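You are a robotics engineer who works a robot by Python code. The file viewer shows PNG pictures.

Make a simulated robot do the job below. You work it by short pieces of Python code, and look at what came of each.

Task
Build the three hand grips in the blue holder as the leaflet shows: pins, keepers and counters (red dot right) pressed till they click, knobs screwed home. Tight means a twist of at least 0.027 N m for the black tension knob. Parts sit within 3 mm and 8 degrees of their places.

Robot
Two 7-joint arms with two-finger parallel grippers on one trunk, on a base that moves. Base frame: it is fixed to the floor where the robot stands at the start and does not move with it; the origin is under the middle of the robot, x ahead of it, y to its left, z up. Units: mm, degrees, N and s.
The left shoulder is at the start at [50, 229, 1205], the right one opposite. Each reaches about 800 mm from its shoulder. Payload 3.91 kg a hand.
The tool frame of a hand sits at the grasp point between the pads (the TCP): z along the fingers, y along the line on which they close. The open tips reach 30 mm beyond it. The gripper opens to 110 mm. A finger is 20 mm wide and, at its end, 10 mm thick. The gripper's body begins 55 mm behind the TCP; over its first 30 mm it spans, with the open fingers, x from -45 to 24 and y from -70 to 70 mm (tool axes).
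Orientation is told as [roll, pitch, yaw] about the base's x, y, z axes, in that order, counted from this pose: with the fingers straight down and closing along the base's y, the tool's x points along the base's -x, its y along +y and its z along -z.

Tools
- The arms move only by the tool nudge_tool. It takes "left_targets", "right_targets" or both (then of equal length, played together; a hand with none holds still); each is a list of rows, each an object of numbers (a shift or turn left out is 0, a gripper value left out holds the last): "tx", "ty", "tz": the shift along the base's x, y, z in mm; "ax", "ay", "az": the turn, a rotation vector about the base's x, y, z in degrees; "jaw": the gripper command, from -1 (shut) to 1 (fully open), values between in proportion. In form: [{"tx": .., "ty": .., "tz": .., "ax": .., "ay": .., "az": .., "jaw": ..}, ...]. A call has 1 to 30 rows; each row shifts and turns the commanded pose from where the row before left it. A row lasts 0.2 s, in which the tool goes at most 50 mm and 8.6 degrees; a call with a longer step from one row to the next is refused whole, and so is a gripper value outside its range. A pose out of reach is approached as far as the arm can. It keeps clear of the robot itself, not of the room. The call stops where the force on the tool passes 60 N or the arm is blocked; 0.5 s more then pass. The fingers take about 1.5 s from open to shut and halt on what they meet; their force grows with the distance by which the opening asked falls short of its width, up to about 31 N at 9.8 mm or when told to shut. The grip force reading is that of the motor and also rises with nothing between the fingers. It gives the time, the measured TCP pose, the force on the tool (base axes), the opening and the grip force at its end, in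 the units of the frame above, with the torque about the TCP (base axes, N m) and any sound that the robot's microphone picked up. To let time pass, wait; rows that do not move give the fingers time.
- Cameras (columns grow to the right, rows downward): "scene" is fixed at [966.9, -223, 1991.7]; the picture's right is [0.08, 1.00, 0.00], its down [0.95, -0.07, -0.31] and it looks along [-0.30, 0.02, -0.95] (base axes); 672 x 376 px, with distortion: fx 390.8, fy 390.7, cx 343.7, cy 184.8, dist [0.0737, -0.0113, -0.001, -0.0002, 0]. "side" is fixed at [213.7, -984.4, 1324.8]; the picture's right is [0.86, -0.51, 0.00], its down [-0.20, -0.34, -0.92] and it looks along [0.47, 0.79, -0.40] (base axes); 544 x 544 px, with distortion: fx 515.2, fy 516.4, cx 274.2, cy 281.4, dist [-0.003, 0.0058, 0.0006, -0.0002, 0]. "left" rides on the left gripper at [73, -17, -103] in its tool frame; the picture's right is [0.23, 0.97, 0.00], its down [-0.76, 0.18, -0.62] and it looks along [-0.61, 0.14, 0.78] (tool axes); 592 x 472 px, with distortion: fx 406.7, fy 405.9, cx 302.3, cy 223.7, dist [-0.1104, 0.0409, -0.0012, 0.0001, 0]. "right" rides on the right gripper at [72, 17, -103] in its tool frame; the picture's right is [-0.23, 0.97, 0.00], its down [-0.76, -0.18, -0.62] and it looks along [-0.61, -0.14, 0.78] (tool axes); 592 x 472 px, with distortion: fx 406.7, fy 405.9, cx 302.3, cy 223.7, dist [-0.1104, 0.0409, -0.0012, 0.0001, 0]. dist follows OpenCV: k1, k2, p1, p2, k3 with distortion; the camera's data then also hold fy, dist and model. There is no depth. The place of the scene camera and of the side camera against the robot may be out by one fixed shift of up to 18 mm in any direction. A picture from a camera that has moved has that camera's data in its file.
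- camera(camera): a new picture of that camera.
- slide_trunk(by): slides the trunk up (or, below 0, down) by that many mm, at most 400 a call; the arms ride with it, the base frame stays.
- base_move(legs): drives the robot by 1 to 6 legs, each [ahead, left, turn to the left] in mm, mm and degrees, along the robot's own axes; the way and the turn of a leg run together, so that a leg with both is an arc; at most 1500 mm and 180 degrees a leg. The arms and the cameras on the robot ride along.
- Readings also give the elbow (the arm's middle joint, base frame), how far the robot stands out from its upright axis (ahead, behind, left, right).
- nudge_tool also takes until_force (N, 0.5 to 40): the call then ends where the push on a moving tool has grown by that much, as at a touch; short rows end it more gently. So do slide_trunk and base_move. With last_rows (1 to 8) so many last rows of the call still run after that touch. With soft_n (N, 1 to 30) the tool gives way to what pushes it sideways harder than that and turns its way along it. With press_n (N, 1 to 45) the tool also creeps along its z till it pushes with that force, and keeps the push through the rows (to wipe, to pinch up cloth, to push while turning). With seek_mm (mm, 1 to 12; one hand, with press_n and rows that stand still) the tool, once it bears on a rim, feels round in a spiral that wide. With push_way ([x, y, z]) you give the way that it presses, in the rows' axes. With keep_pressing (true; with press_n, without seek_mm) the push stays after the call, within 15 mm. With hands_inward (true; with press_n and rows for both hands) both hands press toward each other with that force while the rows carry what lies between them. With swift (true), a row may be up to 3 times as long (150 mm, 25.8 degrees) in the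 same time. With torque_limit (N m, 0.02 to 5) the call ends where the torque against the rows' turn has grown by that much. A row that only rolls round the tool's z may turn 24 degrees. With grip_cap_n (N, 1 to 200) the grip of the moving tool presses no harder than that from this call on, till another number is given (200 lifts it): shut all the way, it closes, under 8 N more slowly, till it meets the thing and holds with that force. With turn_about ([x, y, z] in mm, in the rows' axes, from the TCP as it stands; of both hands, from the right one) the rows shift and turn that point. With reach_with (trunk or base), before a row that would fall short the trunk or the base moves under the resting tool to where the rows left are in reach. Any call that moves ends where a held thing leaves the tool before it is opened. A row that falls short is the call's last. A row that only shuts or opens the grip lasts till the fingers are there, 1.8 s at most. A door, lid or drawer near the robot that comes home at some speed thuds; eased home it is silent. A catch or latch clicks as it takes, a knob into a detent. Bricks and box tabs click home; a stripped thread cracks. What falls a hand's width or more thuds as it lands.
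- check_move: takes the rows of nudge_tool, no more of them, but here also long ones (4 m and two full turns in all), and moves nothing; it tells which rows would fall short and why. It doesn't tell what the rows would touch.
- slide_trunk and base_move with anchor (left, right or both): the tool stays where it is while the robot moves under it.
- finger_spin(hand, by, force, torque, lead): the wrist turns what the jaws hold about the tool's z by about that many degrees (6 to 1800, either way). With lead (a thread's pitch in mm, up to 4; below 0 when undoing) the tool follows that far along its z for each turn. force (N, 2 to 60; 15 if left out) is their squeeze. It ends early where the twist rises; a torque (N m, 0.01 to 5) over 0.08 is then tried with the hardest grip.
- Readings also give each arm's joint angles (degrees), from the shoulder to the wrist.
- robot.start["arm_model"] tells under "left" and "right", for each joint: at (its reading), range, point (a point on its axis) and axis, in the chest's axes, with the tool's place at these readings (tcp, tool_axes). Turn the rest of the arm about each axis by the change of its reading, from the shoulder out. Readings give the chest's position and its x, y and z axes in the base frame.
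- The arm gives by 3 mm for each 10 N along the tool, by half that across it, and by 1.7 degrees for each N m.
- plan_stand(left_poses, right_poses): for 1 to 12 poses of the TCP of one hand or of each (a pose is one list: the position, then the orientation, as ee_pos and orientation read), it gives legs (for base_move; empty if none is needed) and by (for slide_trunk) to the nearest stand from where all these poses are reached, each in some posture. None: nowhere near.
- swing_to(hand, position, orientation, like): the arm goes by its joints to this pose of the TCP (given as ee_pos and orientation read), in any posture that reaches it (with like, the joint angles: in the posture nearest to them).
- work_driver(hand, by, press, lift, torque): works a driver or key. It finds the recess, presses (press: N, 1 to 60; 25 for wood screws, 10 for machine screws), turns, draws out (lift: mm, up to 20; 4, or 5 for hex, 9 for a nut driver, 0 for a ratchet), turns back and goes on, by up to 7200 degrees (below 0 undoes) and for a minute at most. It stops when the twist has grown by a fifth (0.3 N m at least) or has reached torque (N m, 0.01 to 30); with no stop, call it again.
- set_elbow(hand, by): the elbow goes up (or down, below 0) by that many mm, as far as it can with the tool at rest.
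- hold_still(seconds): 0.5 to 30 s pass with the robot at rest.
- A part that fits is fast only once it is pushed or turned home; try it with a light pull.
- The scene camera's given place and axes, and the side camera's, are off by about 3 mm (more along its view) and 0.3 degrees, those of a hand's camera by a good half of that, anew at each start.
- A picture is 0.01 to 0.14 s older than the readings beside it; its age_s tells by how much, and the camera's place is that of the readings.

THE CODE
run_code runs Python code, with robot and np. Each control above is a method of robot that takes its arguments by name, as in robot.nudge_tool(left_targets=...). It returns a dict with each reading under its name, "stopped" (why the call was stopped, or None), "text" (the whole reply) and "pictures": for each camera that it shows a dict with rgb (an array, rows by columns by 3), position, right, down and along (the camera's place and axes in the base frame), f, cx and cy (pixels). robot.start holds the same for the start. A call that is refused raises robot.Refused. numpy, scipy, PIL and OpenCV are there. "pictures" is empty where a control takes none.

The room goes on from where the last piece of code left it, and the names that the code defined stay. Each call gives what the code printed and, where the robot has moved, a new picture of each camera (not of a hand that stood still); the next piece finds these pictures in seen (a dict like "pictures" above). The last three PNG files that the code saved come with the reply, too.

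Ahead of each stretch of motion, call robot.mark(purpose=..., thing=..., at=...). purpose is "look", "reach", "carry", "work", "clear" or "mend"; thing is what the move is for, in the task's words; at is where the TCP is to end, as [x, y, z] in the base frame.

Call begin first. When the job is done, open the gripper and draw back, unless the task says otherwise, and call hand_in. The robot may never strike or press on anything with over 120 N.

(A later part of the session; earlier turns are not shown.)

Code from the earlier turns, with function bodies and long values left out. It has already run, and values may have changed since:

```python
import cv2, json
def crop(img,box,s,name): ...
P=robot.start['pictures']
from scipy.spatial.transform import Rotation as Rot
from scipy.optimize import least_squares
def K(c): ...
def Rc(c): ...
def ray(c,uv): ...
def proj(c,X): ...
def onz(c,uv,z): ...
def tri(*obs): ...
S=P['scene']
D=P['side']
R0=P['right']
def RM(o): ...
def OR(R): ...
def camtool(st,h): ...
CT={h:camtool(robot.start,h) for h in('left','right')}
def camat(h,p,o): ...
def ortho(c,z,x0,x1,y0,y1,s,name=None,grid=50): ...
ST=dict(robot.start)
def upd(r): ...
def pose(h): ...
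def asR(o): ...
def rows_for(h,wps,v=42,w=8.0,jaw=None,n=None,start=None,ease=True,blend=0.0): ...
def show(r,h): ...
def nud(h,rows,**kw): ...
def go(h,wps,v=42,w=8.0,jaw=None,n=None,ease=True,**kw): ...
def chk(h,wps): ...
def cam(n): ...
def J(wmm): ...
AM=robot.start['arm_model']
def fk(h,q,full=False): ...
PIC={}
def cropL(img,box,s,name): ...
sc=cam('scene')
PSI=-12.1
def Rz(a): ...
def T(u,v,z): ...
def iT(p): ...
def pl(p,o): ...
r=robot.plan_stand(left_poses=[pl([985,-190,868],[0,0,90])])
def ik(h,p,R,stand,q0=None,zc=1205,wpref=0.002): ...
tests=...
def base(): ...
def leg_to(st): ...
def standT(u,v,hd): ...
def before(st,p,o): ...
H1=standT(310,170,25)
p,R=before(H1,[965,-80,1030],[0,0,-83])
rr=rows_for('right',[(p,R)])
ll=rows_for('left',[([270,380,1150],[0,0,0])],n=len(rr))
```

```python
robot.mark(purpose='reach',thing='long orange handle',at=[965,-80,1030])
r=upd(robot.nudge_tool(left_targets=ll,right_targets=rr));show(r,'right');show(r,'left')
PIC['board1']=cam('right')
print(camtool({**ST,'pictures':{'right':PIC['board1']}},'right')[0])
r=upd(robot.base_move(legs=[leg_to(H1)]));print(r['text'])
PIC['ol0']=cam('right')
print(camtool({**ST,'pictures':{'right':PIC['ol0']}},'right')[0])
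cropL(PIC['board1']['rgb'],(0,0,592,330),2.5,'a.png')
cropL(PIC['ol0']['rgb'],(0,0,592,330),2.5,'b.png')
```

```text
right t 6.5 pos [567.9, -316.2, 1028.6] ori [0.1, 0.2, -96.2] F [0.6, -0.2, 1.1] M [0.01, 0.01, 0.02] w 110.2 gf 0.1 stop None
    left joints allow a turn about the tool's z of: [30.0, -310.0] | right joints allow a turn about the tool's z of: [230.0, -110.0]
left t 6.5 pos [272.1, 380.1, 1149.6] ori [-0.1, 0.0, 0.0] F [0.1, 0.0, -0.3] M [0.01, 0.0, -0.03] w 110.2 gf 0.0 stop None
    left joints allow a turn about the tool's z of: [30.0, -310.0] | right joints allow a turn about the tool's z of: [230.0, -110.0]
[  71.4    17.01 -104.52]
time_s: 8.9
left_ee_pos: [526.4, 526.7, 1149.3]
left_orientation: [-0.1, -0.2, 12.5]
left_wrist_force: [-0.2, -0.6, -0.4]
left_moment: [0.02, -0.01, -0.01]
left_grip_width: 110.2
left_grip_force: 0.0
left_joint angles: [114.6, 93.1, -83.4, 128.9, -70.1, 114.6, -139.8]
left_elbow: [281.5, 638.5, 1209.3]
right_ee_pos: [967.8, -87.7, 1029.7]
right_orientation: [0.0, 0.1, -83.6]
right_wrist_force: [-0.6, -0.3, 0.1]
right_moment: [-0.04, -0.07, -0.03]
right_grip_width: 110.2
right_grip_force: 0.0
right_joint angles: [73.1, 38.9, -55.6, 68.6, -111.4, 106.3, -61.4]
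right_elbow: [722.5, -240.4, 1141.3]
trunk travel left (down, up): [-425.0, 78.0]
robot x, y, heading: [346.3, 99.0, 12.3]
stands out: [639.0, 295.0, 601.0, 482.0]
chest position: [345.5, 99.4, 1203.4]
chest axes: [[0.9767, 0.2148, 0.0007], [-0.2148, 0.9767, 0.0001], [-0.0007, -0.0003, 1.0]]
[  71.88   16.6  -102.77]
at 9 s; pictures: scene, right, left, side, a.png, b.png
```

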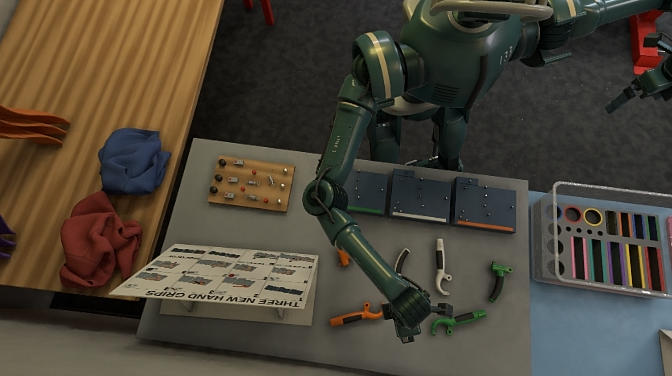

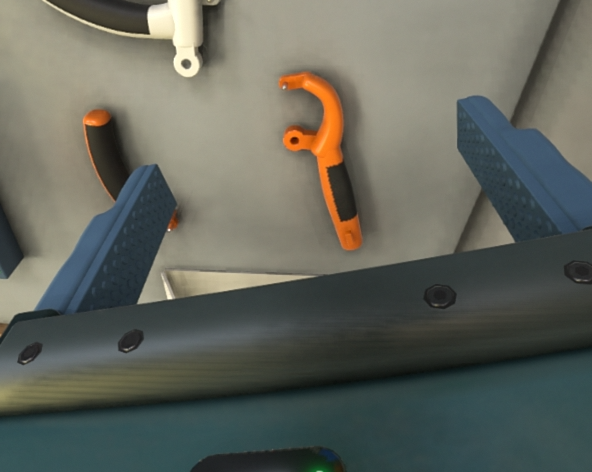

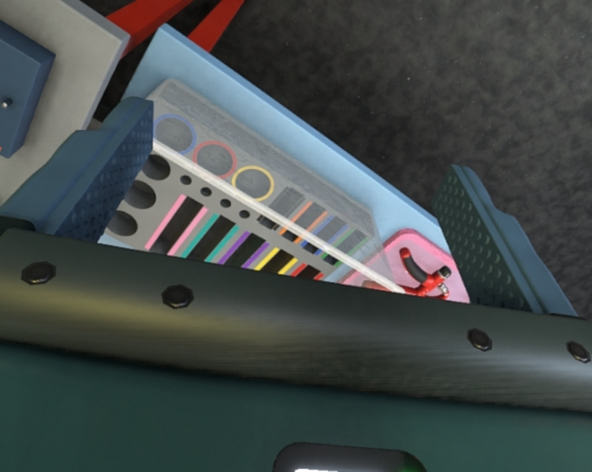

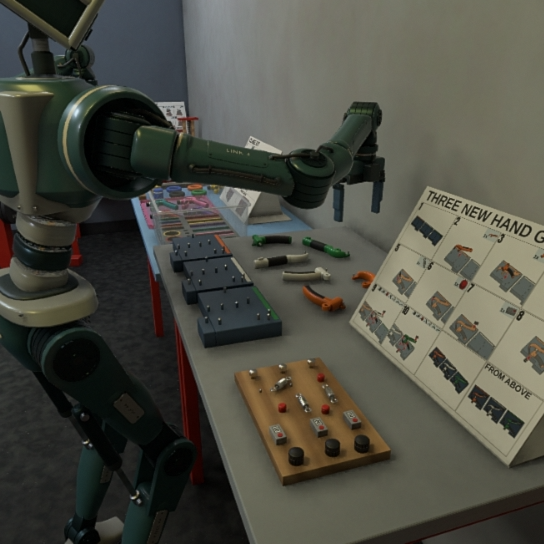

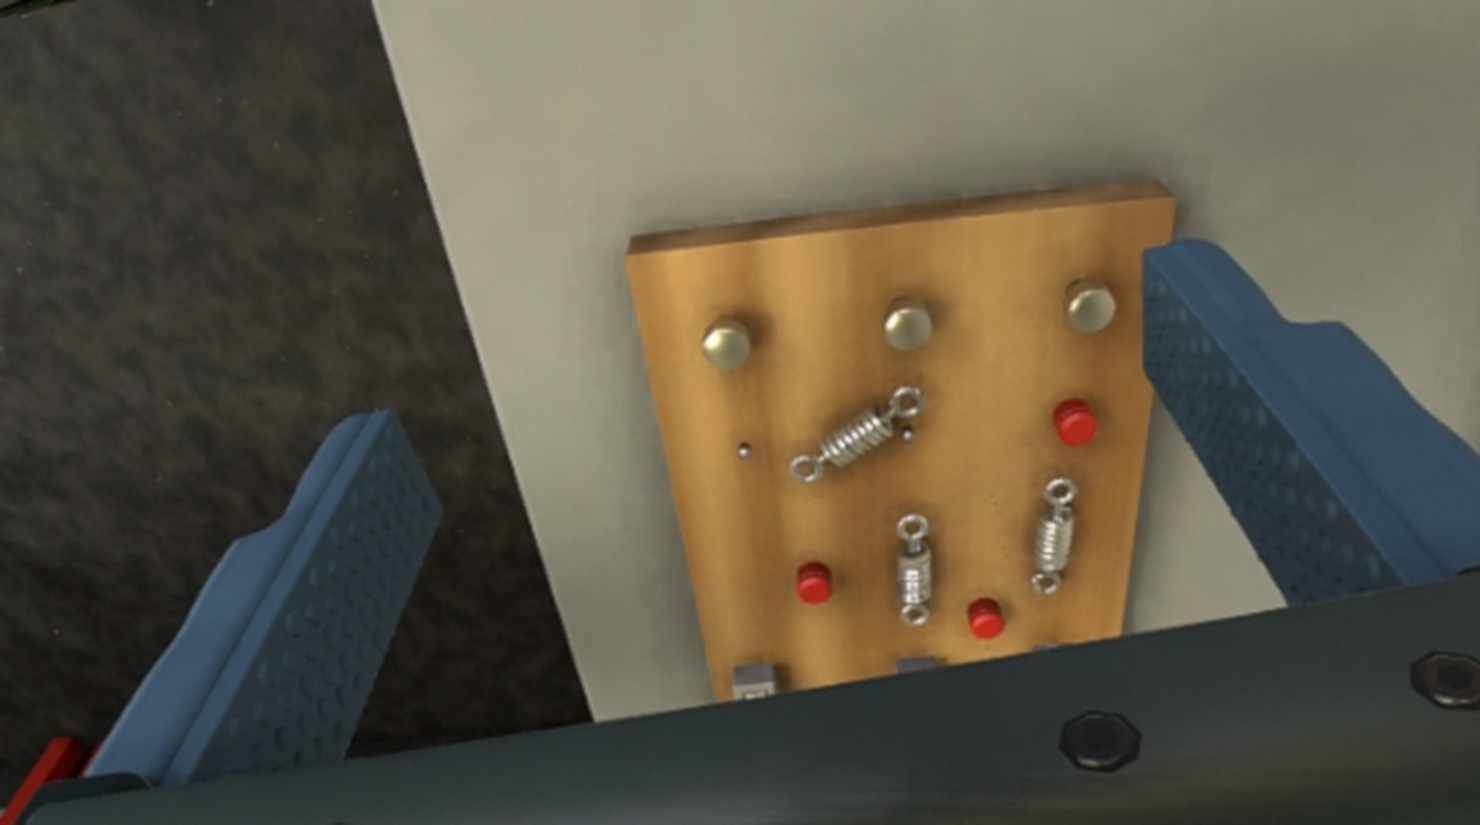

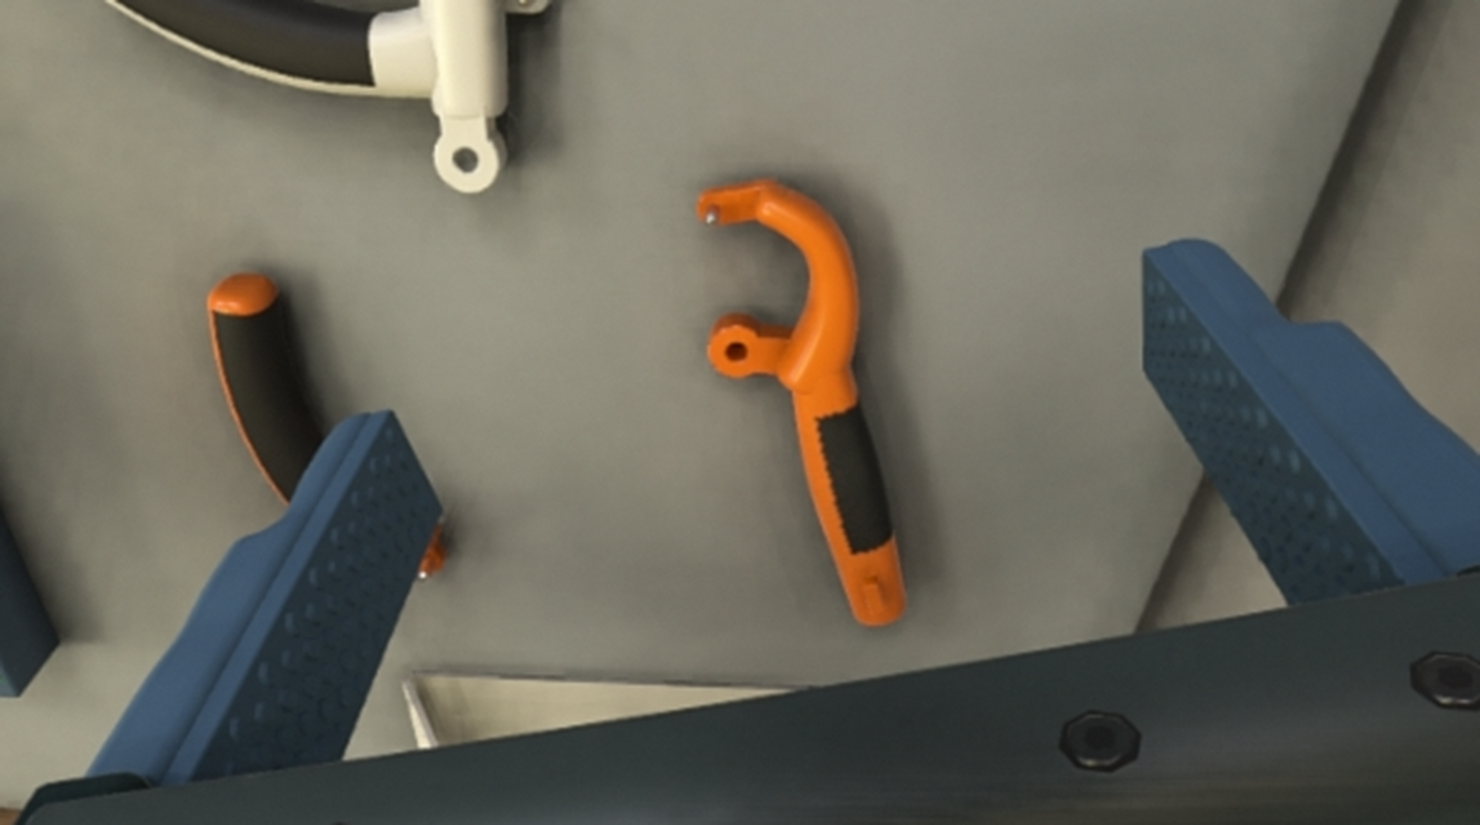

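```python
print(camtool({**ST,'pictures':{'left':seen['left']}},'left')[0])
print(seen['right']['position'],PIC['ol0']['position'],cam('right')['position'])
def blobs(c,fn,amin=8):
    m=fn(c['rgb'].astype(float)).astype(np.uint8);n,lab,st,ce=cv2.connectedComponentsWithStats(m)
    return [(np.round(ce[i],1),st[i,4]) for i in range(1,n) if st[i,4]>=amin]
red=lambda a:(a[...,0]>2.6*a[...,1])&(a[...,0]>110)
for k in('board0','board1'): print(k,blobs(PIC[k],red))
print(blobs(R0,red))
B0=PIC['board0'];B1=PIC['board1']
cropL(B1['rgb'],(240,60,480,290),5.5,'a.png')
cropL(PIC['ol0']['rgb'],(260,60,380,260),6,'b.png')
```

```text
[  70.    -16.33 -103.92]
[ 976.3  -14.6 1132.6] [ 976.3  -14.6 1132.6] [ 976.3  -14.6 1132.6]
board0 [(array([197.5, 115. ]), np.int32(48)), (array([288.4, 127. ]), np.int32(219)), (array([216.9, 182.3]), np.int32(33)), (array([275. , 195.6]), np.int32(144)), (array([369.3, 206.6]), np.int32(123)), (array([234.3, 229.6]), np.int32(25))]
board1 [(array([429.4, 169.2]), np.int32(213)), (array([325. , 234.5]), np.int32(122)), (array([393.7, 248.4]), np.int32(125)), (array([ 11.4, 314.6]), np.int32(117))]
[(array([582.6,  47. ]), np.int32(82)), (array([232.6,  48.8]), np.int32(12)), (array([191.6, 113.6]), np.int32(2098)), (array([233.3, 248.7]), np.int32(10)), (array([288.6, 260.8]), np.int32(64))]
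at 9 s; pictures: a.png, b.png
```

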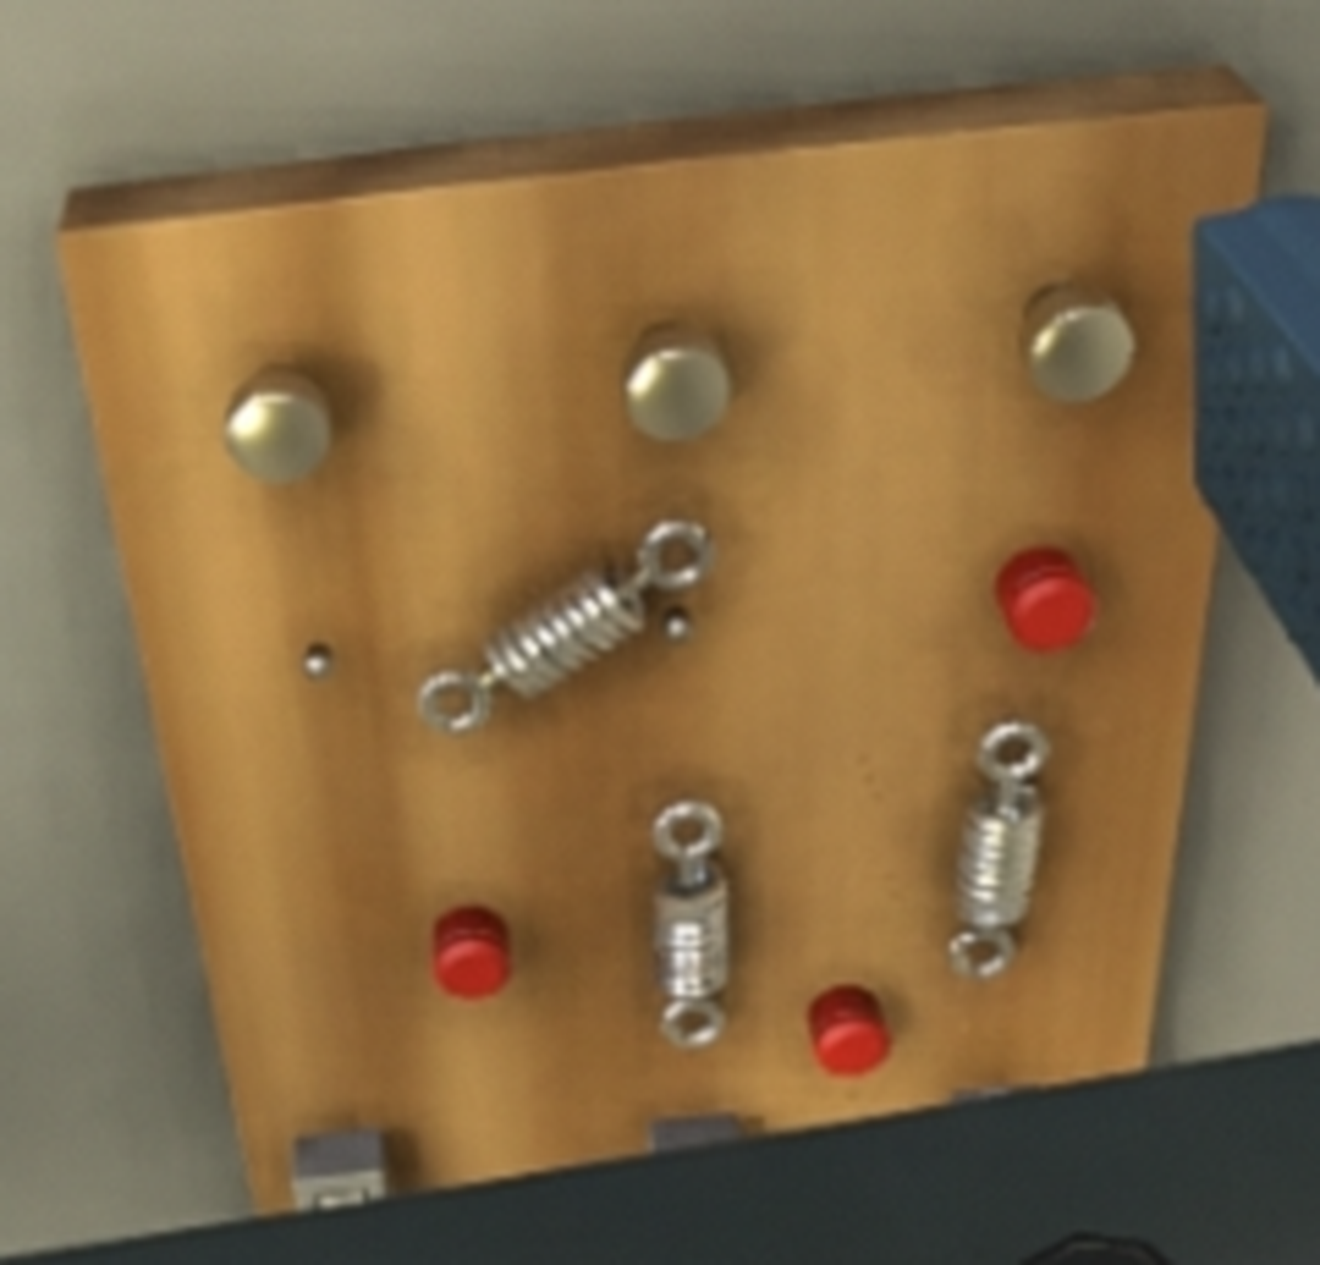

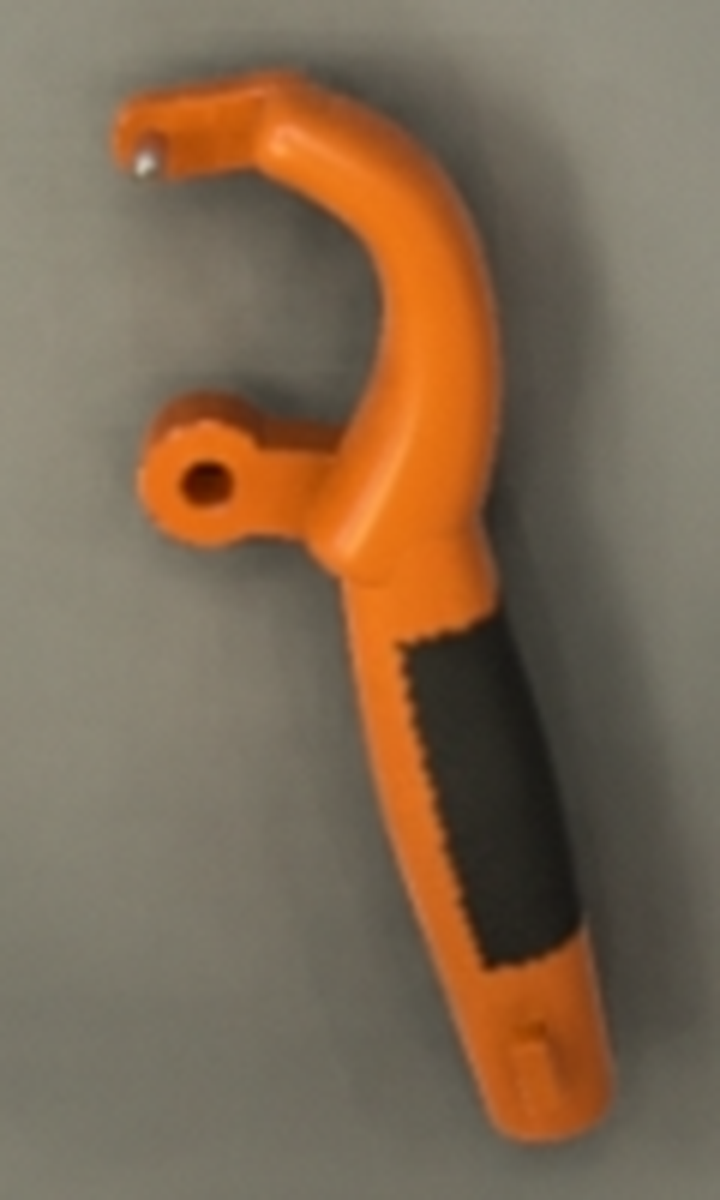

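```python
def px(box,s,X): return (np.array(X,float)+0.5)/s-0.5+np.array(box[:2])
a=lambda *X:px((260,60),7,X); b=lambda *X:px((240,60),5.5,X)
pairs={'peg1':((678,225),(317,662)),'peg2':((724,651),(677,624)),'s1a':((632,413),(453,701)),'s1b':((842,645),(677,553)),'s2a':((108,762),(692,1022)),'s2b':((435,710),(687,829)),'s3a':((260,1060),(981,951)),'s3b':((563,1030),(1013,750)),
'k1':((200,490),(472,968)),'k2':((107,962),(852,1045)),'k3':((767,1035),(1049,612)),'p1':((1087,201),(278,434)),'p2':((1096,640),(678,394)),'p3':((1103,1004),(1081,352))}
BP={}
for k,(u,v) in pairs.items():
    X,e=tri((B0,a(*u)),(B1,b(*v)));BP[k]=X;print(k,X,e)
print(tri((B0,px((0,0),2,(891,82))),(B1,b(59,232))),tri((B0,px((0,0),2,(885,428))),(B1,b(1268,104))))
print('bottom',tri((B0,px((0,0),2,(882,72))),(B1,b(68,190))))
for s in('s1','s2','s3'): print(np.linalg.norm(BP[s+'a']-BP[s+'b']))
O=PIC['ol0'];c=lambda *X:px((260,60),6,X)
print('hole',tri((O,c(208,483)),(S,px((190,140),4,(707,660)))),tri((O,c(208,483)),(D,px((240,225),10,(1258,585)))))
print('whole',tri((O,px((0,0),2.5,(466,160))),(S,px((190,140),4,(795,561)))),tri((O,px((0,0),2.5,(466,160))),(D,px((240,225),10,(870,497)))))
ortho(O,845,930,1030,-280,-90,7,'a.png',grid=10);
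```

```text
peg1 [ 533.07 -403.13  868.39] [array([-0.6,  1.3]), array([-1.1, -0.7])]
peg2 [ 582.13 -413.98  868.03] [array([-0.4,  1. ]), array([-1. , -0.6])]
s1a [ 549.54 -414.02  871.05] [array([-0.5,  1.1]), array([-0.9, -0.6])]
s1b [ 584.93 -401.39  870.86] [array([-0.5,  1.1]), array([-1. , -0.7])]
s2a [ 566.77 -483.3   871.14] [array([-0.4,  1.2]), array([-0.9, -0.7])]
s2b [ 575.04 -446.39  871.1 ] [array([-0.4,  1.2]), array([-1. , -0.7])]
s3a [ 612.4  -484.05  871.23] [array([-0.3,  1. ]), array([-0.9, -0.7])]
s3b [ 622.83 -448.14  871.08] [array([-0.4,  1.1]), array([-1. , -0.8])]
k1 [ 538.36 -458.85  874.49] [array([-0.3,  0.9]), array([-0.7, -0.5])]
k2 [ 589.86 -494.04  874.1 ] [array([-0.3,  0.8]), array([-0.7, -0.5])]
k3 [ 630.86 -424.82  874.13] [array([-0.3,  0.9]), array([-0.9, -0.6])]
p1 [ 542.13 -364.29  878.03] [array([-0.5,  1. ]), array([-0.9, -0.5])]
p2 [ 590.84 -375.28  878.05] [array([-0.5,  1.1]), array([-1.1, -0.7])]
p3 [ 639.73 -385.9   877.67] [array([-0.4,  1.1]), array([-1.2, -0.8])]
(array([ 523.16, -334.97,  864.45]), [array([-0.8,  1.4]), array([-1.4, -0.7])]) (array([ 669.01, -366.84,  866.21]), [array([-0.3,  0.8]), array([-0.9, -0.6])])
bottom (array([ 523.16, -334.41,  851.28]), [array([-0.8,  1.4]), array([-1.4, -0.7])])
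37.58627766970709
37.82824807647025
37.39676022405976
hole (array([ 953.76, -158.37,  843.57]), [array([1.9, 0. ]), array([ 0. , -0.6])]) (array([ 952.13, -153.85,  850.94]), [array([-1.1, -0.7]), array([ 0.4, -0.1])])
whole (array([891.08, -88.63, 854.41]), [array([5.4, 2.2]), array([ 0.6, -1.2])]) (array([890.08, -84.92, 861.26]), [array([0.1, 0.1]), array([-0., -0.])])
at 9 s; pictures: a.png
```

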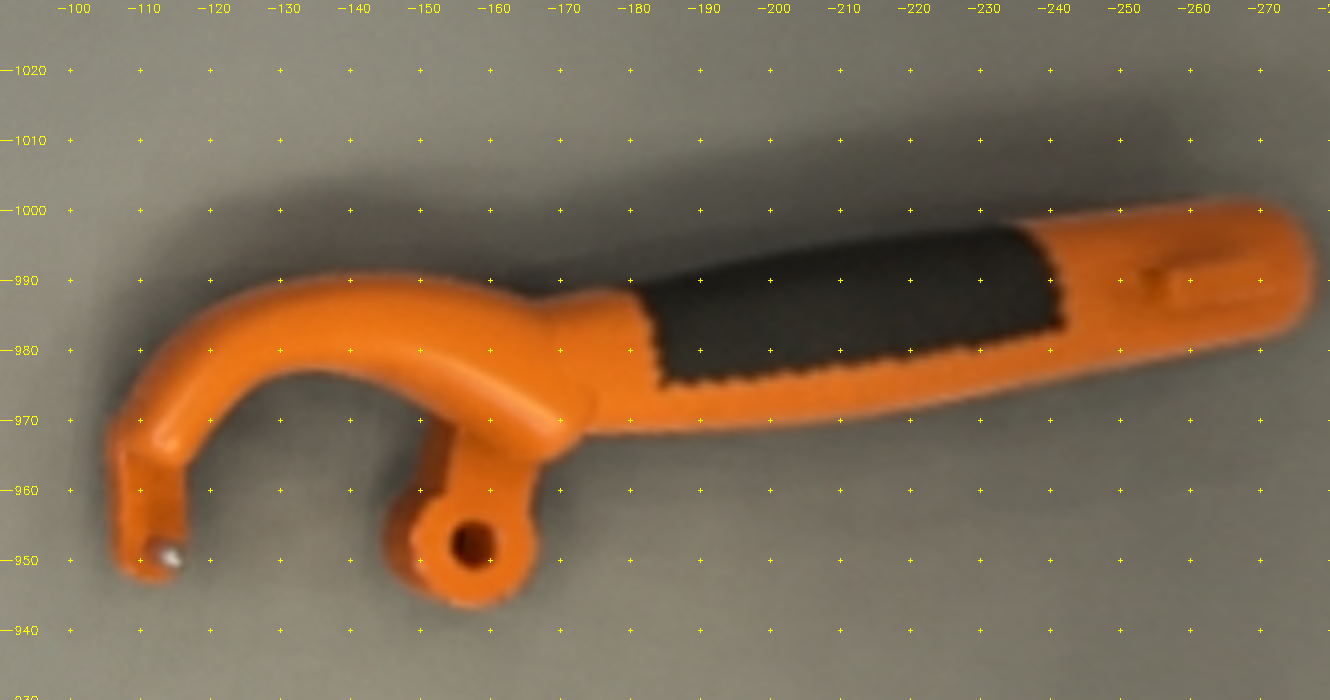

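```python
def toolcam(pos=(72,16.6,-103.3),M=None):
    c=dict(P['right']);c['position']=np.array(pos,float);M=CT['right'][1] if M is None else M
    c['right'],c['down'],c['along']=M;return c
tc=toolcam()
print(proj(tc,[[10,55.1,30],[-10,55.1,30],[10,-55.1,30],[-10,-55.1,30]]))
cropL(O['rgb'],(440,85,520,165),12,'a.png')
cropL(O['rgb'],(120,150,200,230),12,'b.png')
f=lambda *X:px((190,140),4,X); g=lambda *X:px((160,220),5,X)
for k,u,v in(('k1',(256,128),(611,927)),('k2',(211,196),(827,934)),('k3',(303,241),(804,777)),('p1',(380,121),(464,760)),('p2',(370,181),(613,735)),('p3',(357,244),(755,707))):
    X,e=tri((S,f(*u)),(D,g(*v)));print(k,BP[k]-X,e)
```

```text
[[452.08 100.33]
 [452.87 150.67]
 [155.33 163.74]
 [176.54 205.2 ]]
k1 [-1.46  4.12  9.9 ] [array([ 0.7, -1. ]), array([2.4, 0.5])]
k2 [-2.06  2.92  9.77] [array([ 0.7, -0.9]), array([2.3, 0.4])]
k3 [-1.63  4.01  9.06] [array([ 0.7, -1. ]), array([2.2, 0.4])]
p1 [-0.27  4.44 10.6 ] [array([ 0.6, -1. ]), array([2.1, 0.5])]
p2 [ 0.04  3.2  11.36] [array([ 0.4, -0.6]), array([1.4, 0.3])]
p3 [ 0.26  3.36 10.15] [array([ 0.5, -0.7]), array([1.5, 0.3])]
at 9 s; pictures: a.png, b.png
```

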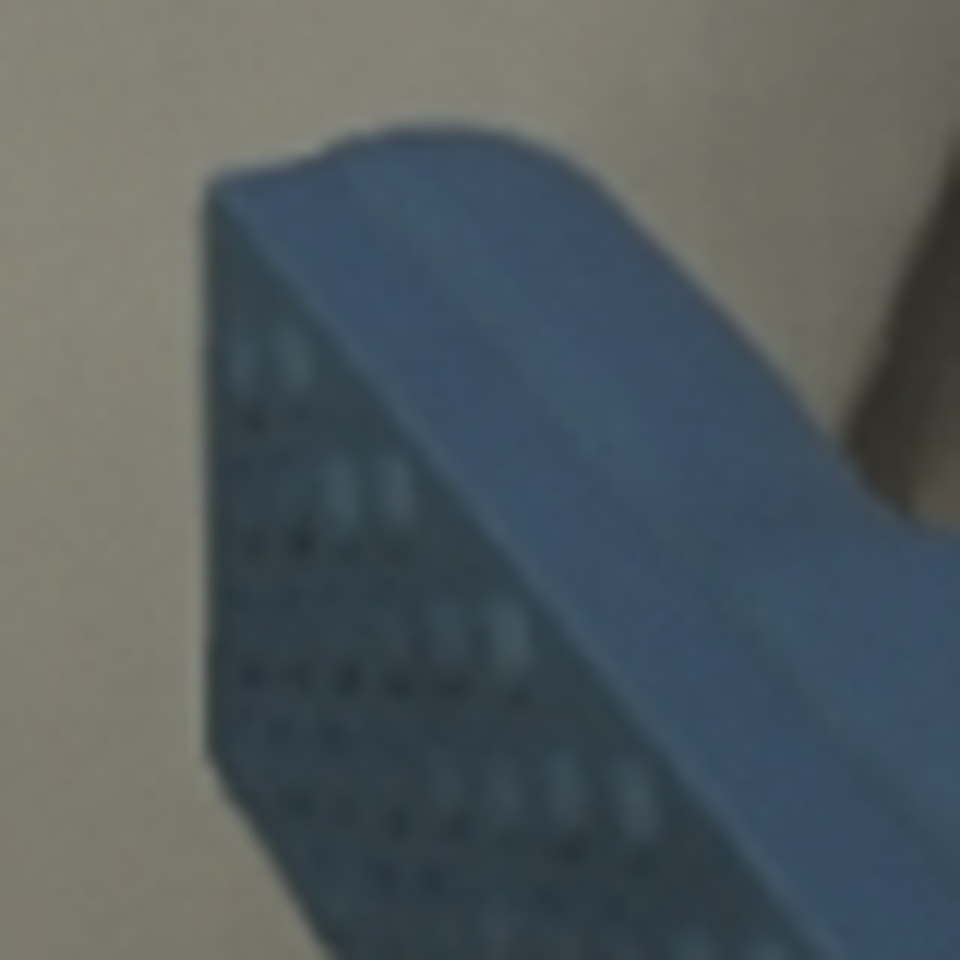

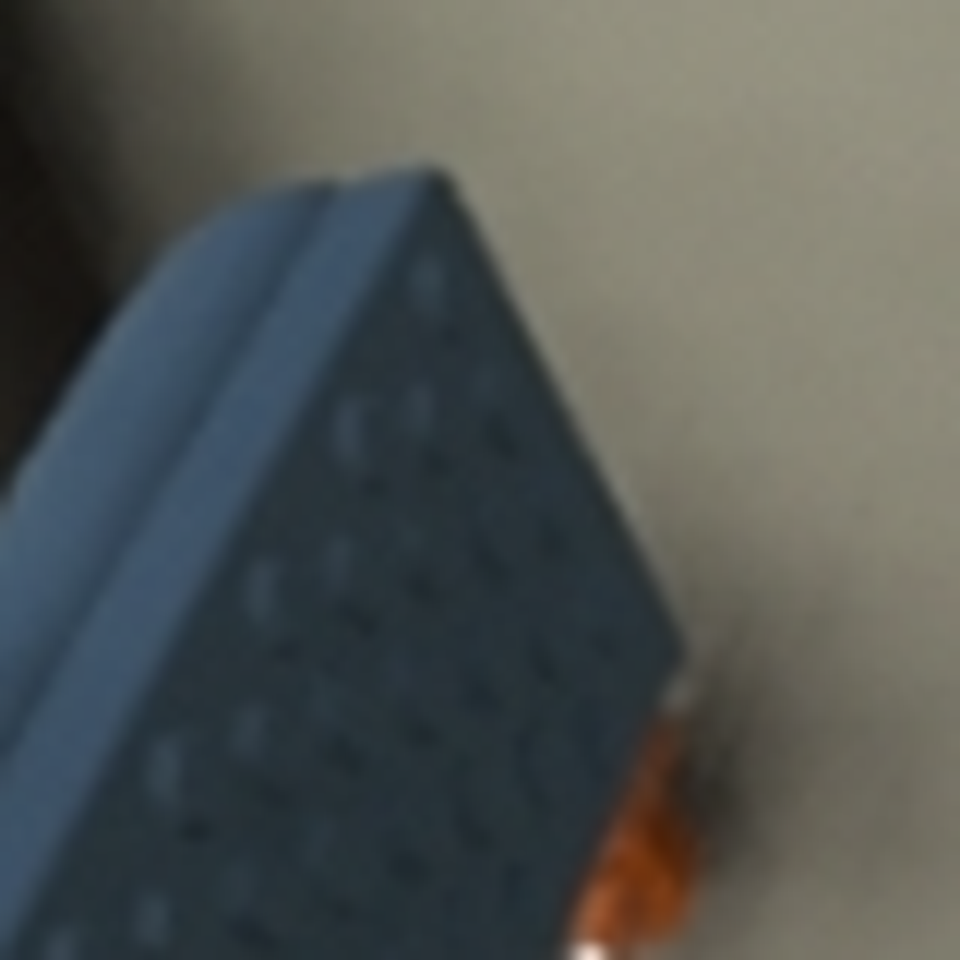

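```python
FT=np.array([px((440,85),12,(207,182)),px((440,85),12,(207,757)),px((120,150),12,(440,163)),px((120,150),12,(688,655))])
NOMP=np.array([72.,16.6,-103.3]);NOMM=CT['right'][1].copy()
def toolpose_from_cam(c):
    R=Rc(c).T@NOMM   # tool axes in base
    return np.array(c['position'])-R@NOMP,R
CAL=np.zeros(6)
def fix(c,cal=None):
    cal=CAL if cal is None else cal
    p,R=toolpose_from_cam(c);d=dict(c);d['position']=p+R@(NOMP+cal[:3])
    M=NOMM@Rot.from_rotvec(cal[3:],degrees=True).as_matrix().T@R.T;d['right'],d['down'],d['along']=M;return d
def tcam(cal=None):
    cal=CAL if cal is None else cal
    return toolcam(NOMP+cal[:3],NOMM@Rot.from_rotvec(cal[3:],degrees=True).as_matrix().T)
def res(x,useB=True):
    cal=x[:6];hw,zt=x[6:8]
    r=[(proj(tcam(cal),[[hw,55.1,zt],[-hw,55.1,zt],[hw,-55.1,zt],[-hw,-55.1,zt]])-FT).ravel()/0.4,cal[:3]/1.8,cal[3:]/0.2,[(hw-10)/0.5,(zt-30)/0.7]]
    if useB:
        c0,c1=fix(B0,cal),fix(B1,cal)
        for k in('peg1','s1b','s2a','s3b','k3'):
            u,v=pairs[k];d0,d1=ray(c0,a(*u)),ray(c1,b(*v));n=np.cross(d0,d1);n/=np.linalg.norm(n)
            r.append([n@(c0['position']-c1['position'])/0.6])
    return np.concatenate(r)
for ub in(False,True):
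    s=least_squares(res,np.r_[np.zeros(6),10,30],args=(ub,));print(s.x,s.fun)
CAL=s.x[:6]
for k,(u,v) in pairs.items():
    X,e=tri((fix(B0),a(*u)),(fix(B1),b(*v)));BP[k]=X;print(k,X,e)
for k in('board0','leaf0','board1','ol0'):
    p,R=toolpose_from_cam(PIC[k]);print(k,p,OR(R))
```

```text
[-1.03 -1.28  1.17 -0.05 -0.03  0.    9.56 29.82] [-0.59 -0.99  0.51  1.22  0.28  0.95 -0.19 -1.17 -0.57 -0.71  0.65 -0.26 -0.14  0.01 -0.89 -0.25]
[-1.06 -0.95  1.22  0.05 -0.03  0.05  9.55 29.81] [-0.59 -1.04  0.63  1.24  0.28  0.99 -0.13 -1.23 -0.59 -0.53  0.68  0.24 -0.14  0.27 -0.89 -0.27  0.21 -0.05  0.32  0.35 -0.27]
peg1 [ 532.59 -403.91  869.04] [array([-0. ,  0.1]), array([-0.1, -0. ])]
peg2 [ 581.32 -414.78  868.61] [array([ 0. , -0.1]), array([0.1, 0. ])]
s1a [ 548.93 -414.76  871.68] [array([ 0.1, -0.1]), array([0.1, 0.1])]
s1b [ 584.13 -402.28  871.38] [array([ 0., -0.]), array([0., 0.])]
s2a [ 565.94 -483.57  871.91] [array([-0. ,  0.1]), array([-0.1, -0.1])]
s2b [ 574.22 -446.95  871.74] [array([-0. ,  0.1]), array([-0.1, -0. ])]
s3a [ 611.29 -484.43  871.88] [array([-0.,  0.]), array([-0., -0.])]
s3b [ 621.74 -448.81  871.6 ] [array([-0. ,  0.1]), array([-0.1, -0.1])]
k1 [ 537.76 -459.24  875.25] [array([ 0.1, -0.3]), array([0.2, 0.2])]
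k2 [ 588.86 -494.28  874.83] [array([ 0.1, -0.2]), array([0.1, 0.1])]
k3 [ 629.77 -425.66  874.55] [array([ 0. , -0.1]), array([0.1, 0.1])]
p1 [ 541.66 -365.31  878.54] [array([ 0.2, -0.3]), array([0.3, 0.2])]
p2 [ 590.04 -376.33  878.46] [array([ 0. , -0.1]), array([0.1, 0. ])]
p3 [ 638.68 -386.98  877.95] [array([-0. ,  0.1]), array([-0.1, -0.1])]
board0 [ 489.37 -426.26 1049.99] [ 0.    0.25 -9.82]
leaf0 [ 649.86 -425.57 1100.68] [ -0.04 -30.32 -10.31]
board1 [ 568.12 -317.15 1030.05] [  0.04   0.03 -96.17]
ol0 [ 967.47  -87.88 1029.24] [ -0.14   0.08 -83.67]
at 9 s; pictures: none, as the robot has not moved
```

```python
SH=np.array([-1.8,2.8,10.6])
def sh(c):
    d=dict(c);d['position']=np.array(c['position'])+SH;return d
Ss,Ds=sh(S),sh(D);Of=fix(O)
print('hole',tri((Of,c(208,483)),(Ss,f(707,660)),(Ds,px((240,225),10,(1258,585)))))
print('whole',tri((Of,px((0,0),2.5,(466,160))),(Ds,px((240,225),10,(870,497)))))
print('post',tri((Of,c(146,163)),(Ds,px((240,225),10,(1135,490)))))
pg={'hook':((1289,267),(165,77)),'lnF':((1193,298),(246,105)),'lnN':((1179,262),(202,116)),'snF':((1184,221),(144,121)),'snN':((1184,188),(95,128)),'seF':((1102,188),(128,162)),'seN':((1120,163),(80,157)),'leN':((1091,284),(276,150)),'leE':((1082,305),(315,151))}
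for k,(u,v) in pg.items(): print(k,tri((Ss,f(*u)),(Ds,g(*v))))
print('corner',tri((Ss,f(544,265)),(Ds,g(608,503))))
ortho(Of,860,930,1030,-280,-90,7,'a.png',grid=10);
```

```text
hole (array([ 951.98, -152.39,  860.14]), [array([-0.5,  2.2]), array([ 1.3, -0.7]), array([1.3, 0.5])])
whole (array([890.82, -82.11, 871.02]), [array([-2.8, -1.5]), array([0.8, 0.1])])
post (array([ 950.5 , -105.94,  869.12]), [array([-2. , -1.2]), array([ 0.6, -0.1])])
hook (array([710.34, 290.73, 891.42]), [array([ 0.6, -1.2]), array([1.4, 0.5])])
lnF (array([727.5 , 218.13, 893.27]), [array([ 0.8, -1.5]), array([1.8, 0.6])])
lnN (array([700.25, 213.24, 893.35]), [array([ 0.7, -1.5]), array([1.8, 0.6])])
snF (array([670.61, 222.09, 893.46]), [array([ 0.6, -1.3]), array([1.5, 0.6])])
snN (array([645.4 , 227.1 , 892.63]), [array([ 0.6, -1.2]), array([1.4, 0.6])])
seF (array([640.48, 167.6 , 893.42]), [array([ 0.6, -1.3]), array([1.7, 0.6])])
seN (array([622.02, 184.08, 894.13]), [array([ 0.7, -1.5]), array([1.8, 0.7])])
leN (array([712.01, 147.39, 892.97]), [array([ 0.7, -1.4]), array([1.7, 0.6])])
leE (array([727.94, 137.66, 892.92]), [array([ 0.5, -1. ]), array([1.3, 0.4])])
corner (array([ 665.71, -248.43,  883.93]), [array([ 0.6, -0.9]), array([1.7, 0.4])])
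at 9 s; pictures: a.png
```

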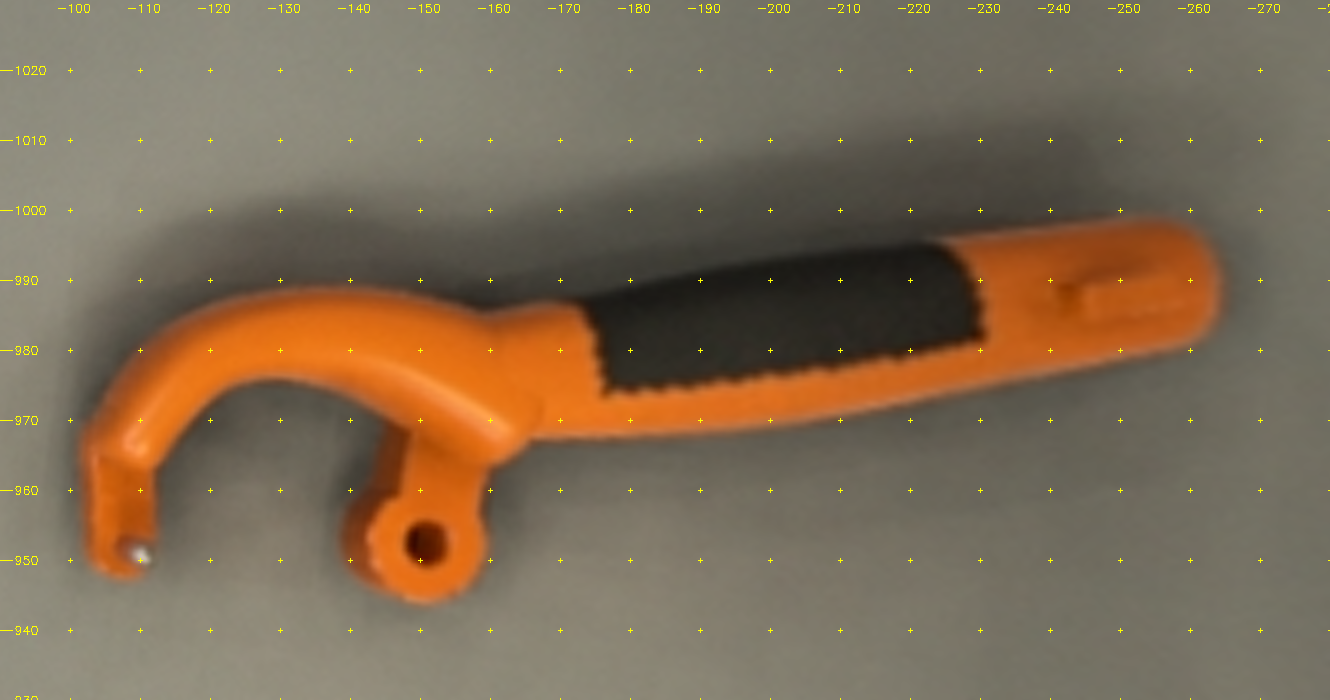

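```python
def snap(name=None):
    c=cam('right')
    if name: PIC[name]=c
    return fix(c)
def tp():
    """best estimate of the right tool pose: mean of the reading and the camera's place"""
    p,R=toolpose_from_cam(cam('right'));p2,R2=pose('right')
    return (p+p2)/2,Rot.from_matrix([R,R2]).mean().as_matrix()
robot.mark(purpose='reach',thing='long orange handle',at=[982,-202,884])
r=go('right',[([975,-140,955],[0,0,-82])],jaw=J(50))
O1=snap('ol1');print(r['right_elbow'],r['right_joint angles'],tp()[0])
cropL(O1['rgb'],(150,0,450,300),4,'a.png')
ortho(O1,860,930,1030,-280,-90,7,'b.png',grid=10);
```

```text
right t 10.3 pos [975.4, -139.2, 953.5] ori [-0.2, 0.2, -81.8] F [0.5, -0.5, 0.4] M [-0.01, 0.01, 0.02] w 50.6 gf 0.0 stop None
    right joints allow a turn about the tool's z of: [260.0, -100.0]
[702.1, -262.1, 1117.3] [65.9, 43.4, -57.0, 64.8, -112.2, 96.5, -70.5] [ 975.79 -139.39  953.  ]
at 10 s; pictures: scene, right, side, a.png, b.png
```

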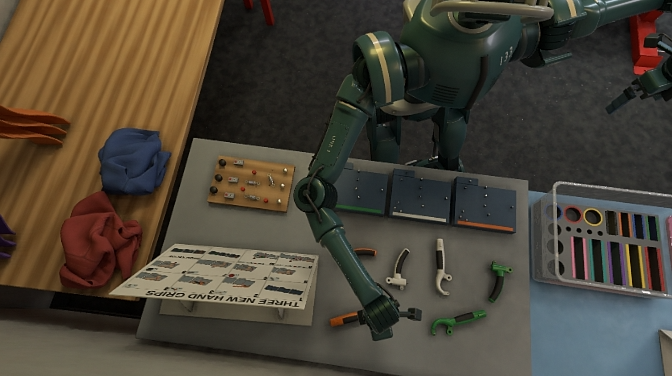

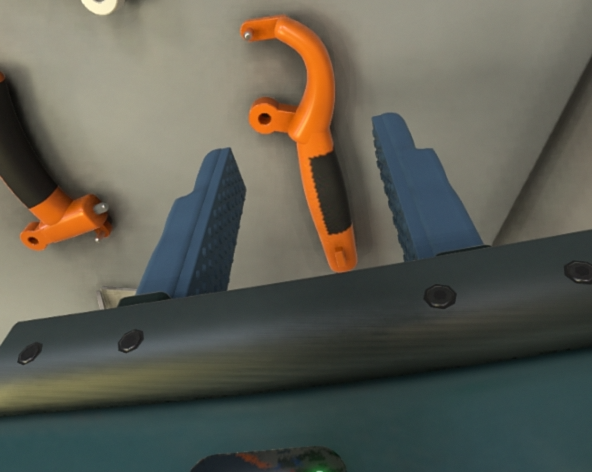

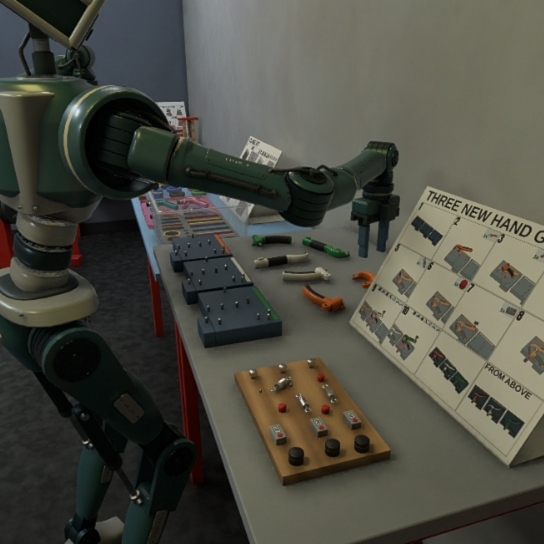

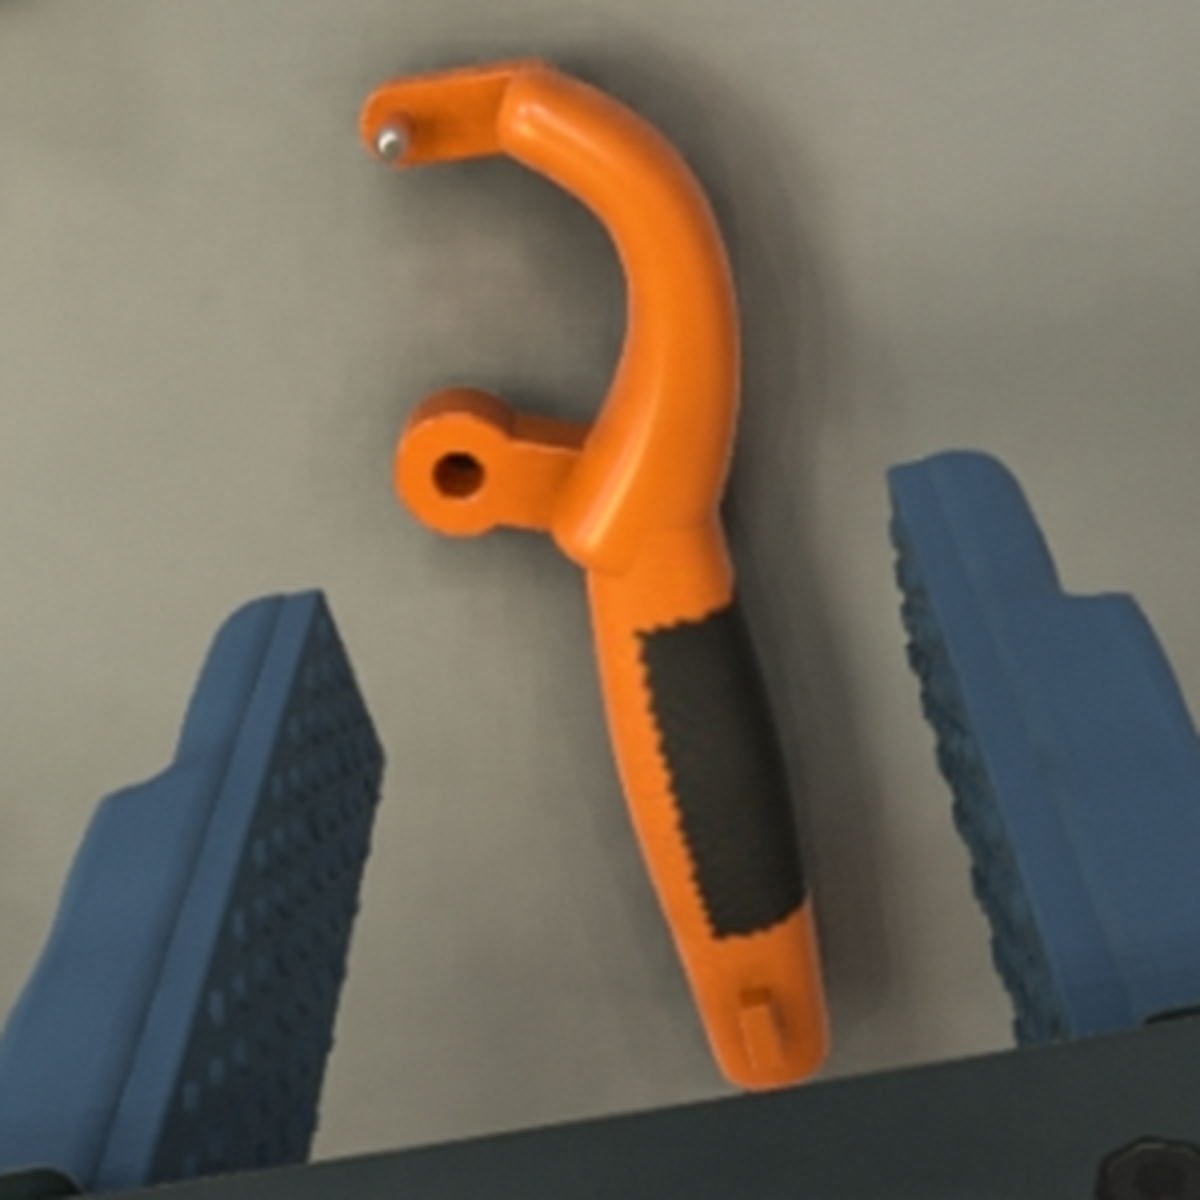

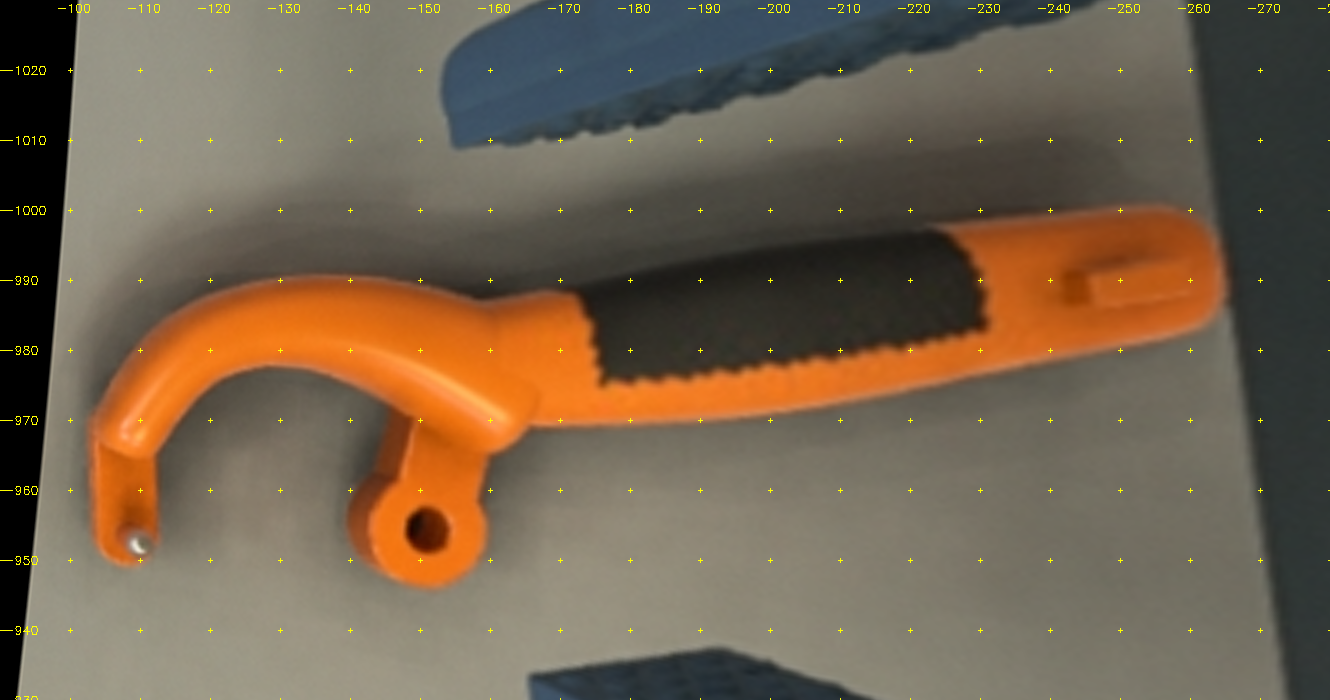

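```python
EST=list(tp())
def blend(pred,k=0.55):
    pm,Rm=tp()
    if pred is None or np.linalg.norm(pm-pred[0])>3: EST[:]=[pm,Rm];return
    dv=Rot.from_matrix(Rm@pred[1].T).as_rotvec()
    if np.degrees(np.linalg.norm(dv))>0.8: k2=1
    else: k2=k
    EST[:]=[pred[0]+k*(pm-pred[0]),Rot.from_rotvec(dv*k2).as_matrix()@pred[1]]
def snap(name=None):
    c=cam('right');t=tcam();p,R=EST
    c=dict(c);c['position']=p+R@t['position'];c['right'],c['down'],c['along']=Rc(t)@R.T;c['tp']=(p.copy(),R.copy())
    if name: PIC[name]=c
    return c
def mv(wps,v=42,w=8.0,jaw=None,n=None,ease=True,pre=(),post=(),**kw):
    rows=rows_for('right',wps,v,w,jaw,n,start=tuple(EST),ease=ease)
    rows=list(pre)+rows+list(post)
    p,R=EST
    for q in rows:
        p=p+np.array([q.get('tx',0),q.get('ty',0),q.get('tz',0)]);R=Rot.from_rotvec([q.get('ax',0),q.get('ay',0),q.get('az',0)],degrees=True).as_matrix()@R
    while rows:
        r=nud('right',rows[:30],**kw);rows=rows[30:]
        if r['stopped']: break
    blend(None if r['stopped'] or kw.get('press_n') else (p,R))
    print('    est',EST[0],OR(EST[1]),'err',EST[0]-p,'q',r['right_joint angles'])
    return r
def grip(j,**kw):
    r=nud('right',[{'jaw':float(j)}],**kw);blend(tuple(EST));return r
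EST[0]=(EST[0]+np.array([975,-140,955]))/2
robot.mark(purpose='reach',thing='long orange handle',at=[982,-202,884])
r=mv([([982.3,-202,915],[0,0,-82]),([982.3,-202,884.5],[0,0,-82])],v=30)
O2=snap('ol2')
ortho(O2,860,930,1030,-280,-90,7,'b.png',grid=10);
```

```text
right t 11.6 pos [980.0, -202.9, 884.2] ori [0.2, 0.1, -81.9] F [0.1, 0.0, 0.0] M [-0.02, 0.01, 0.01] w 50.6 gf 0.1 stop None
    right joints allow a turn about the tool's z of: [260.0, -90.0]
    est [ 981.35 -202.12  884.24] [  0.11   0.05 -81.95] err [-0.95 -0.12 -0.26] q [60.4, 45.4, -57.8, 55.2, -112.2, 86.2, -80.9]
at 12 s; pictures: scene, right, side, b.png
```

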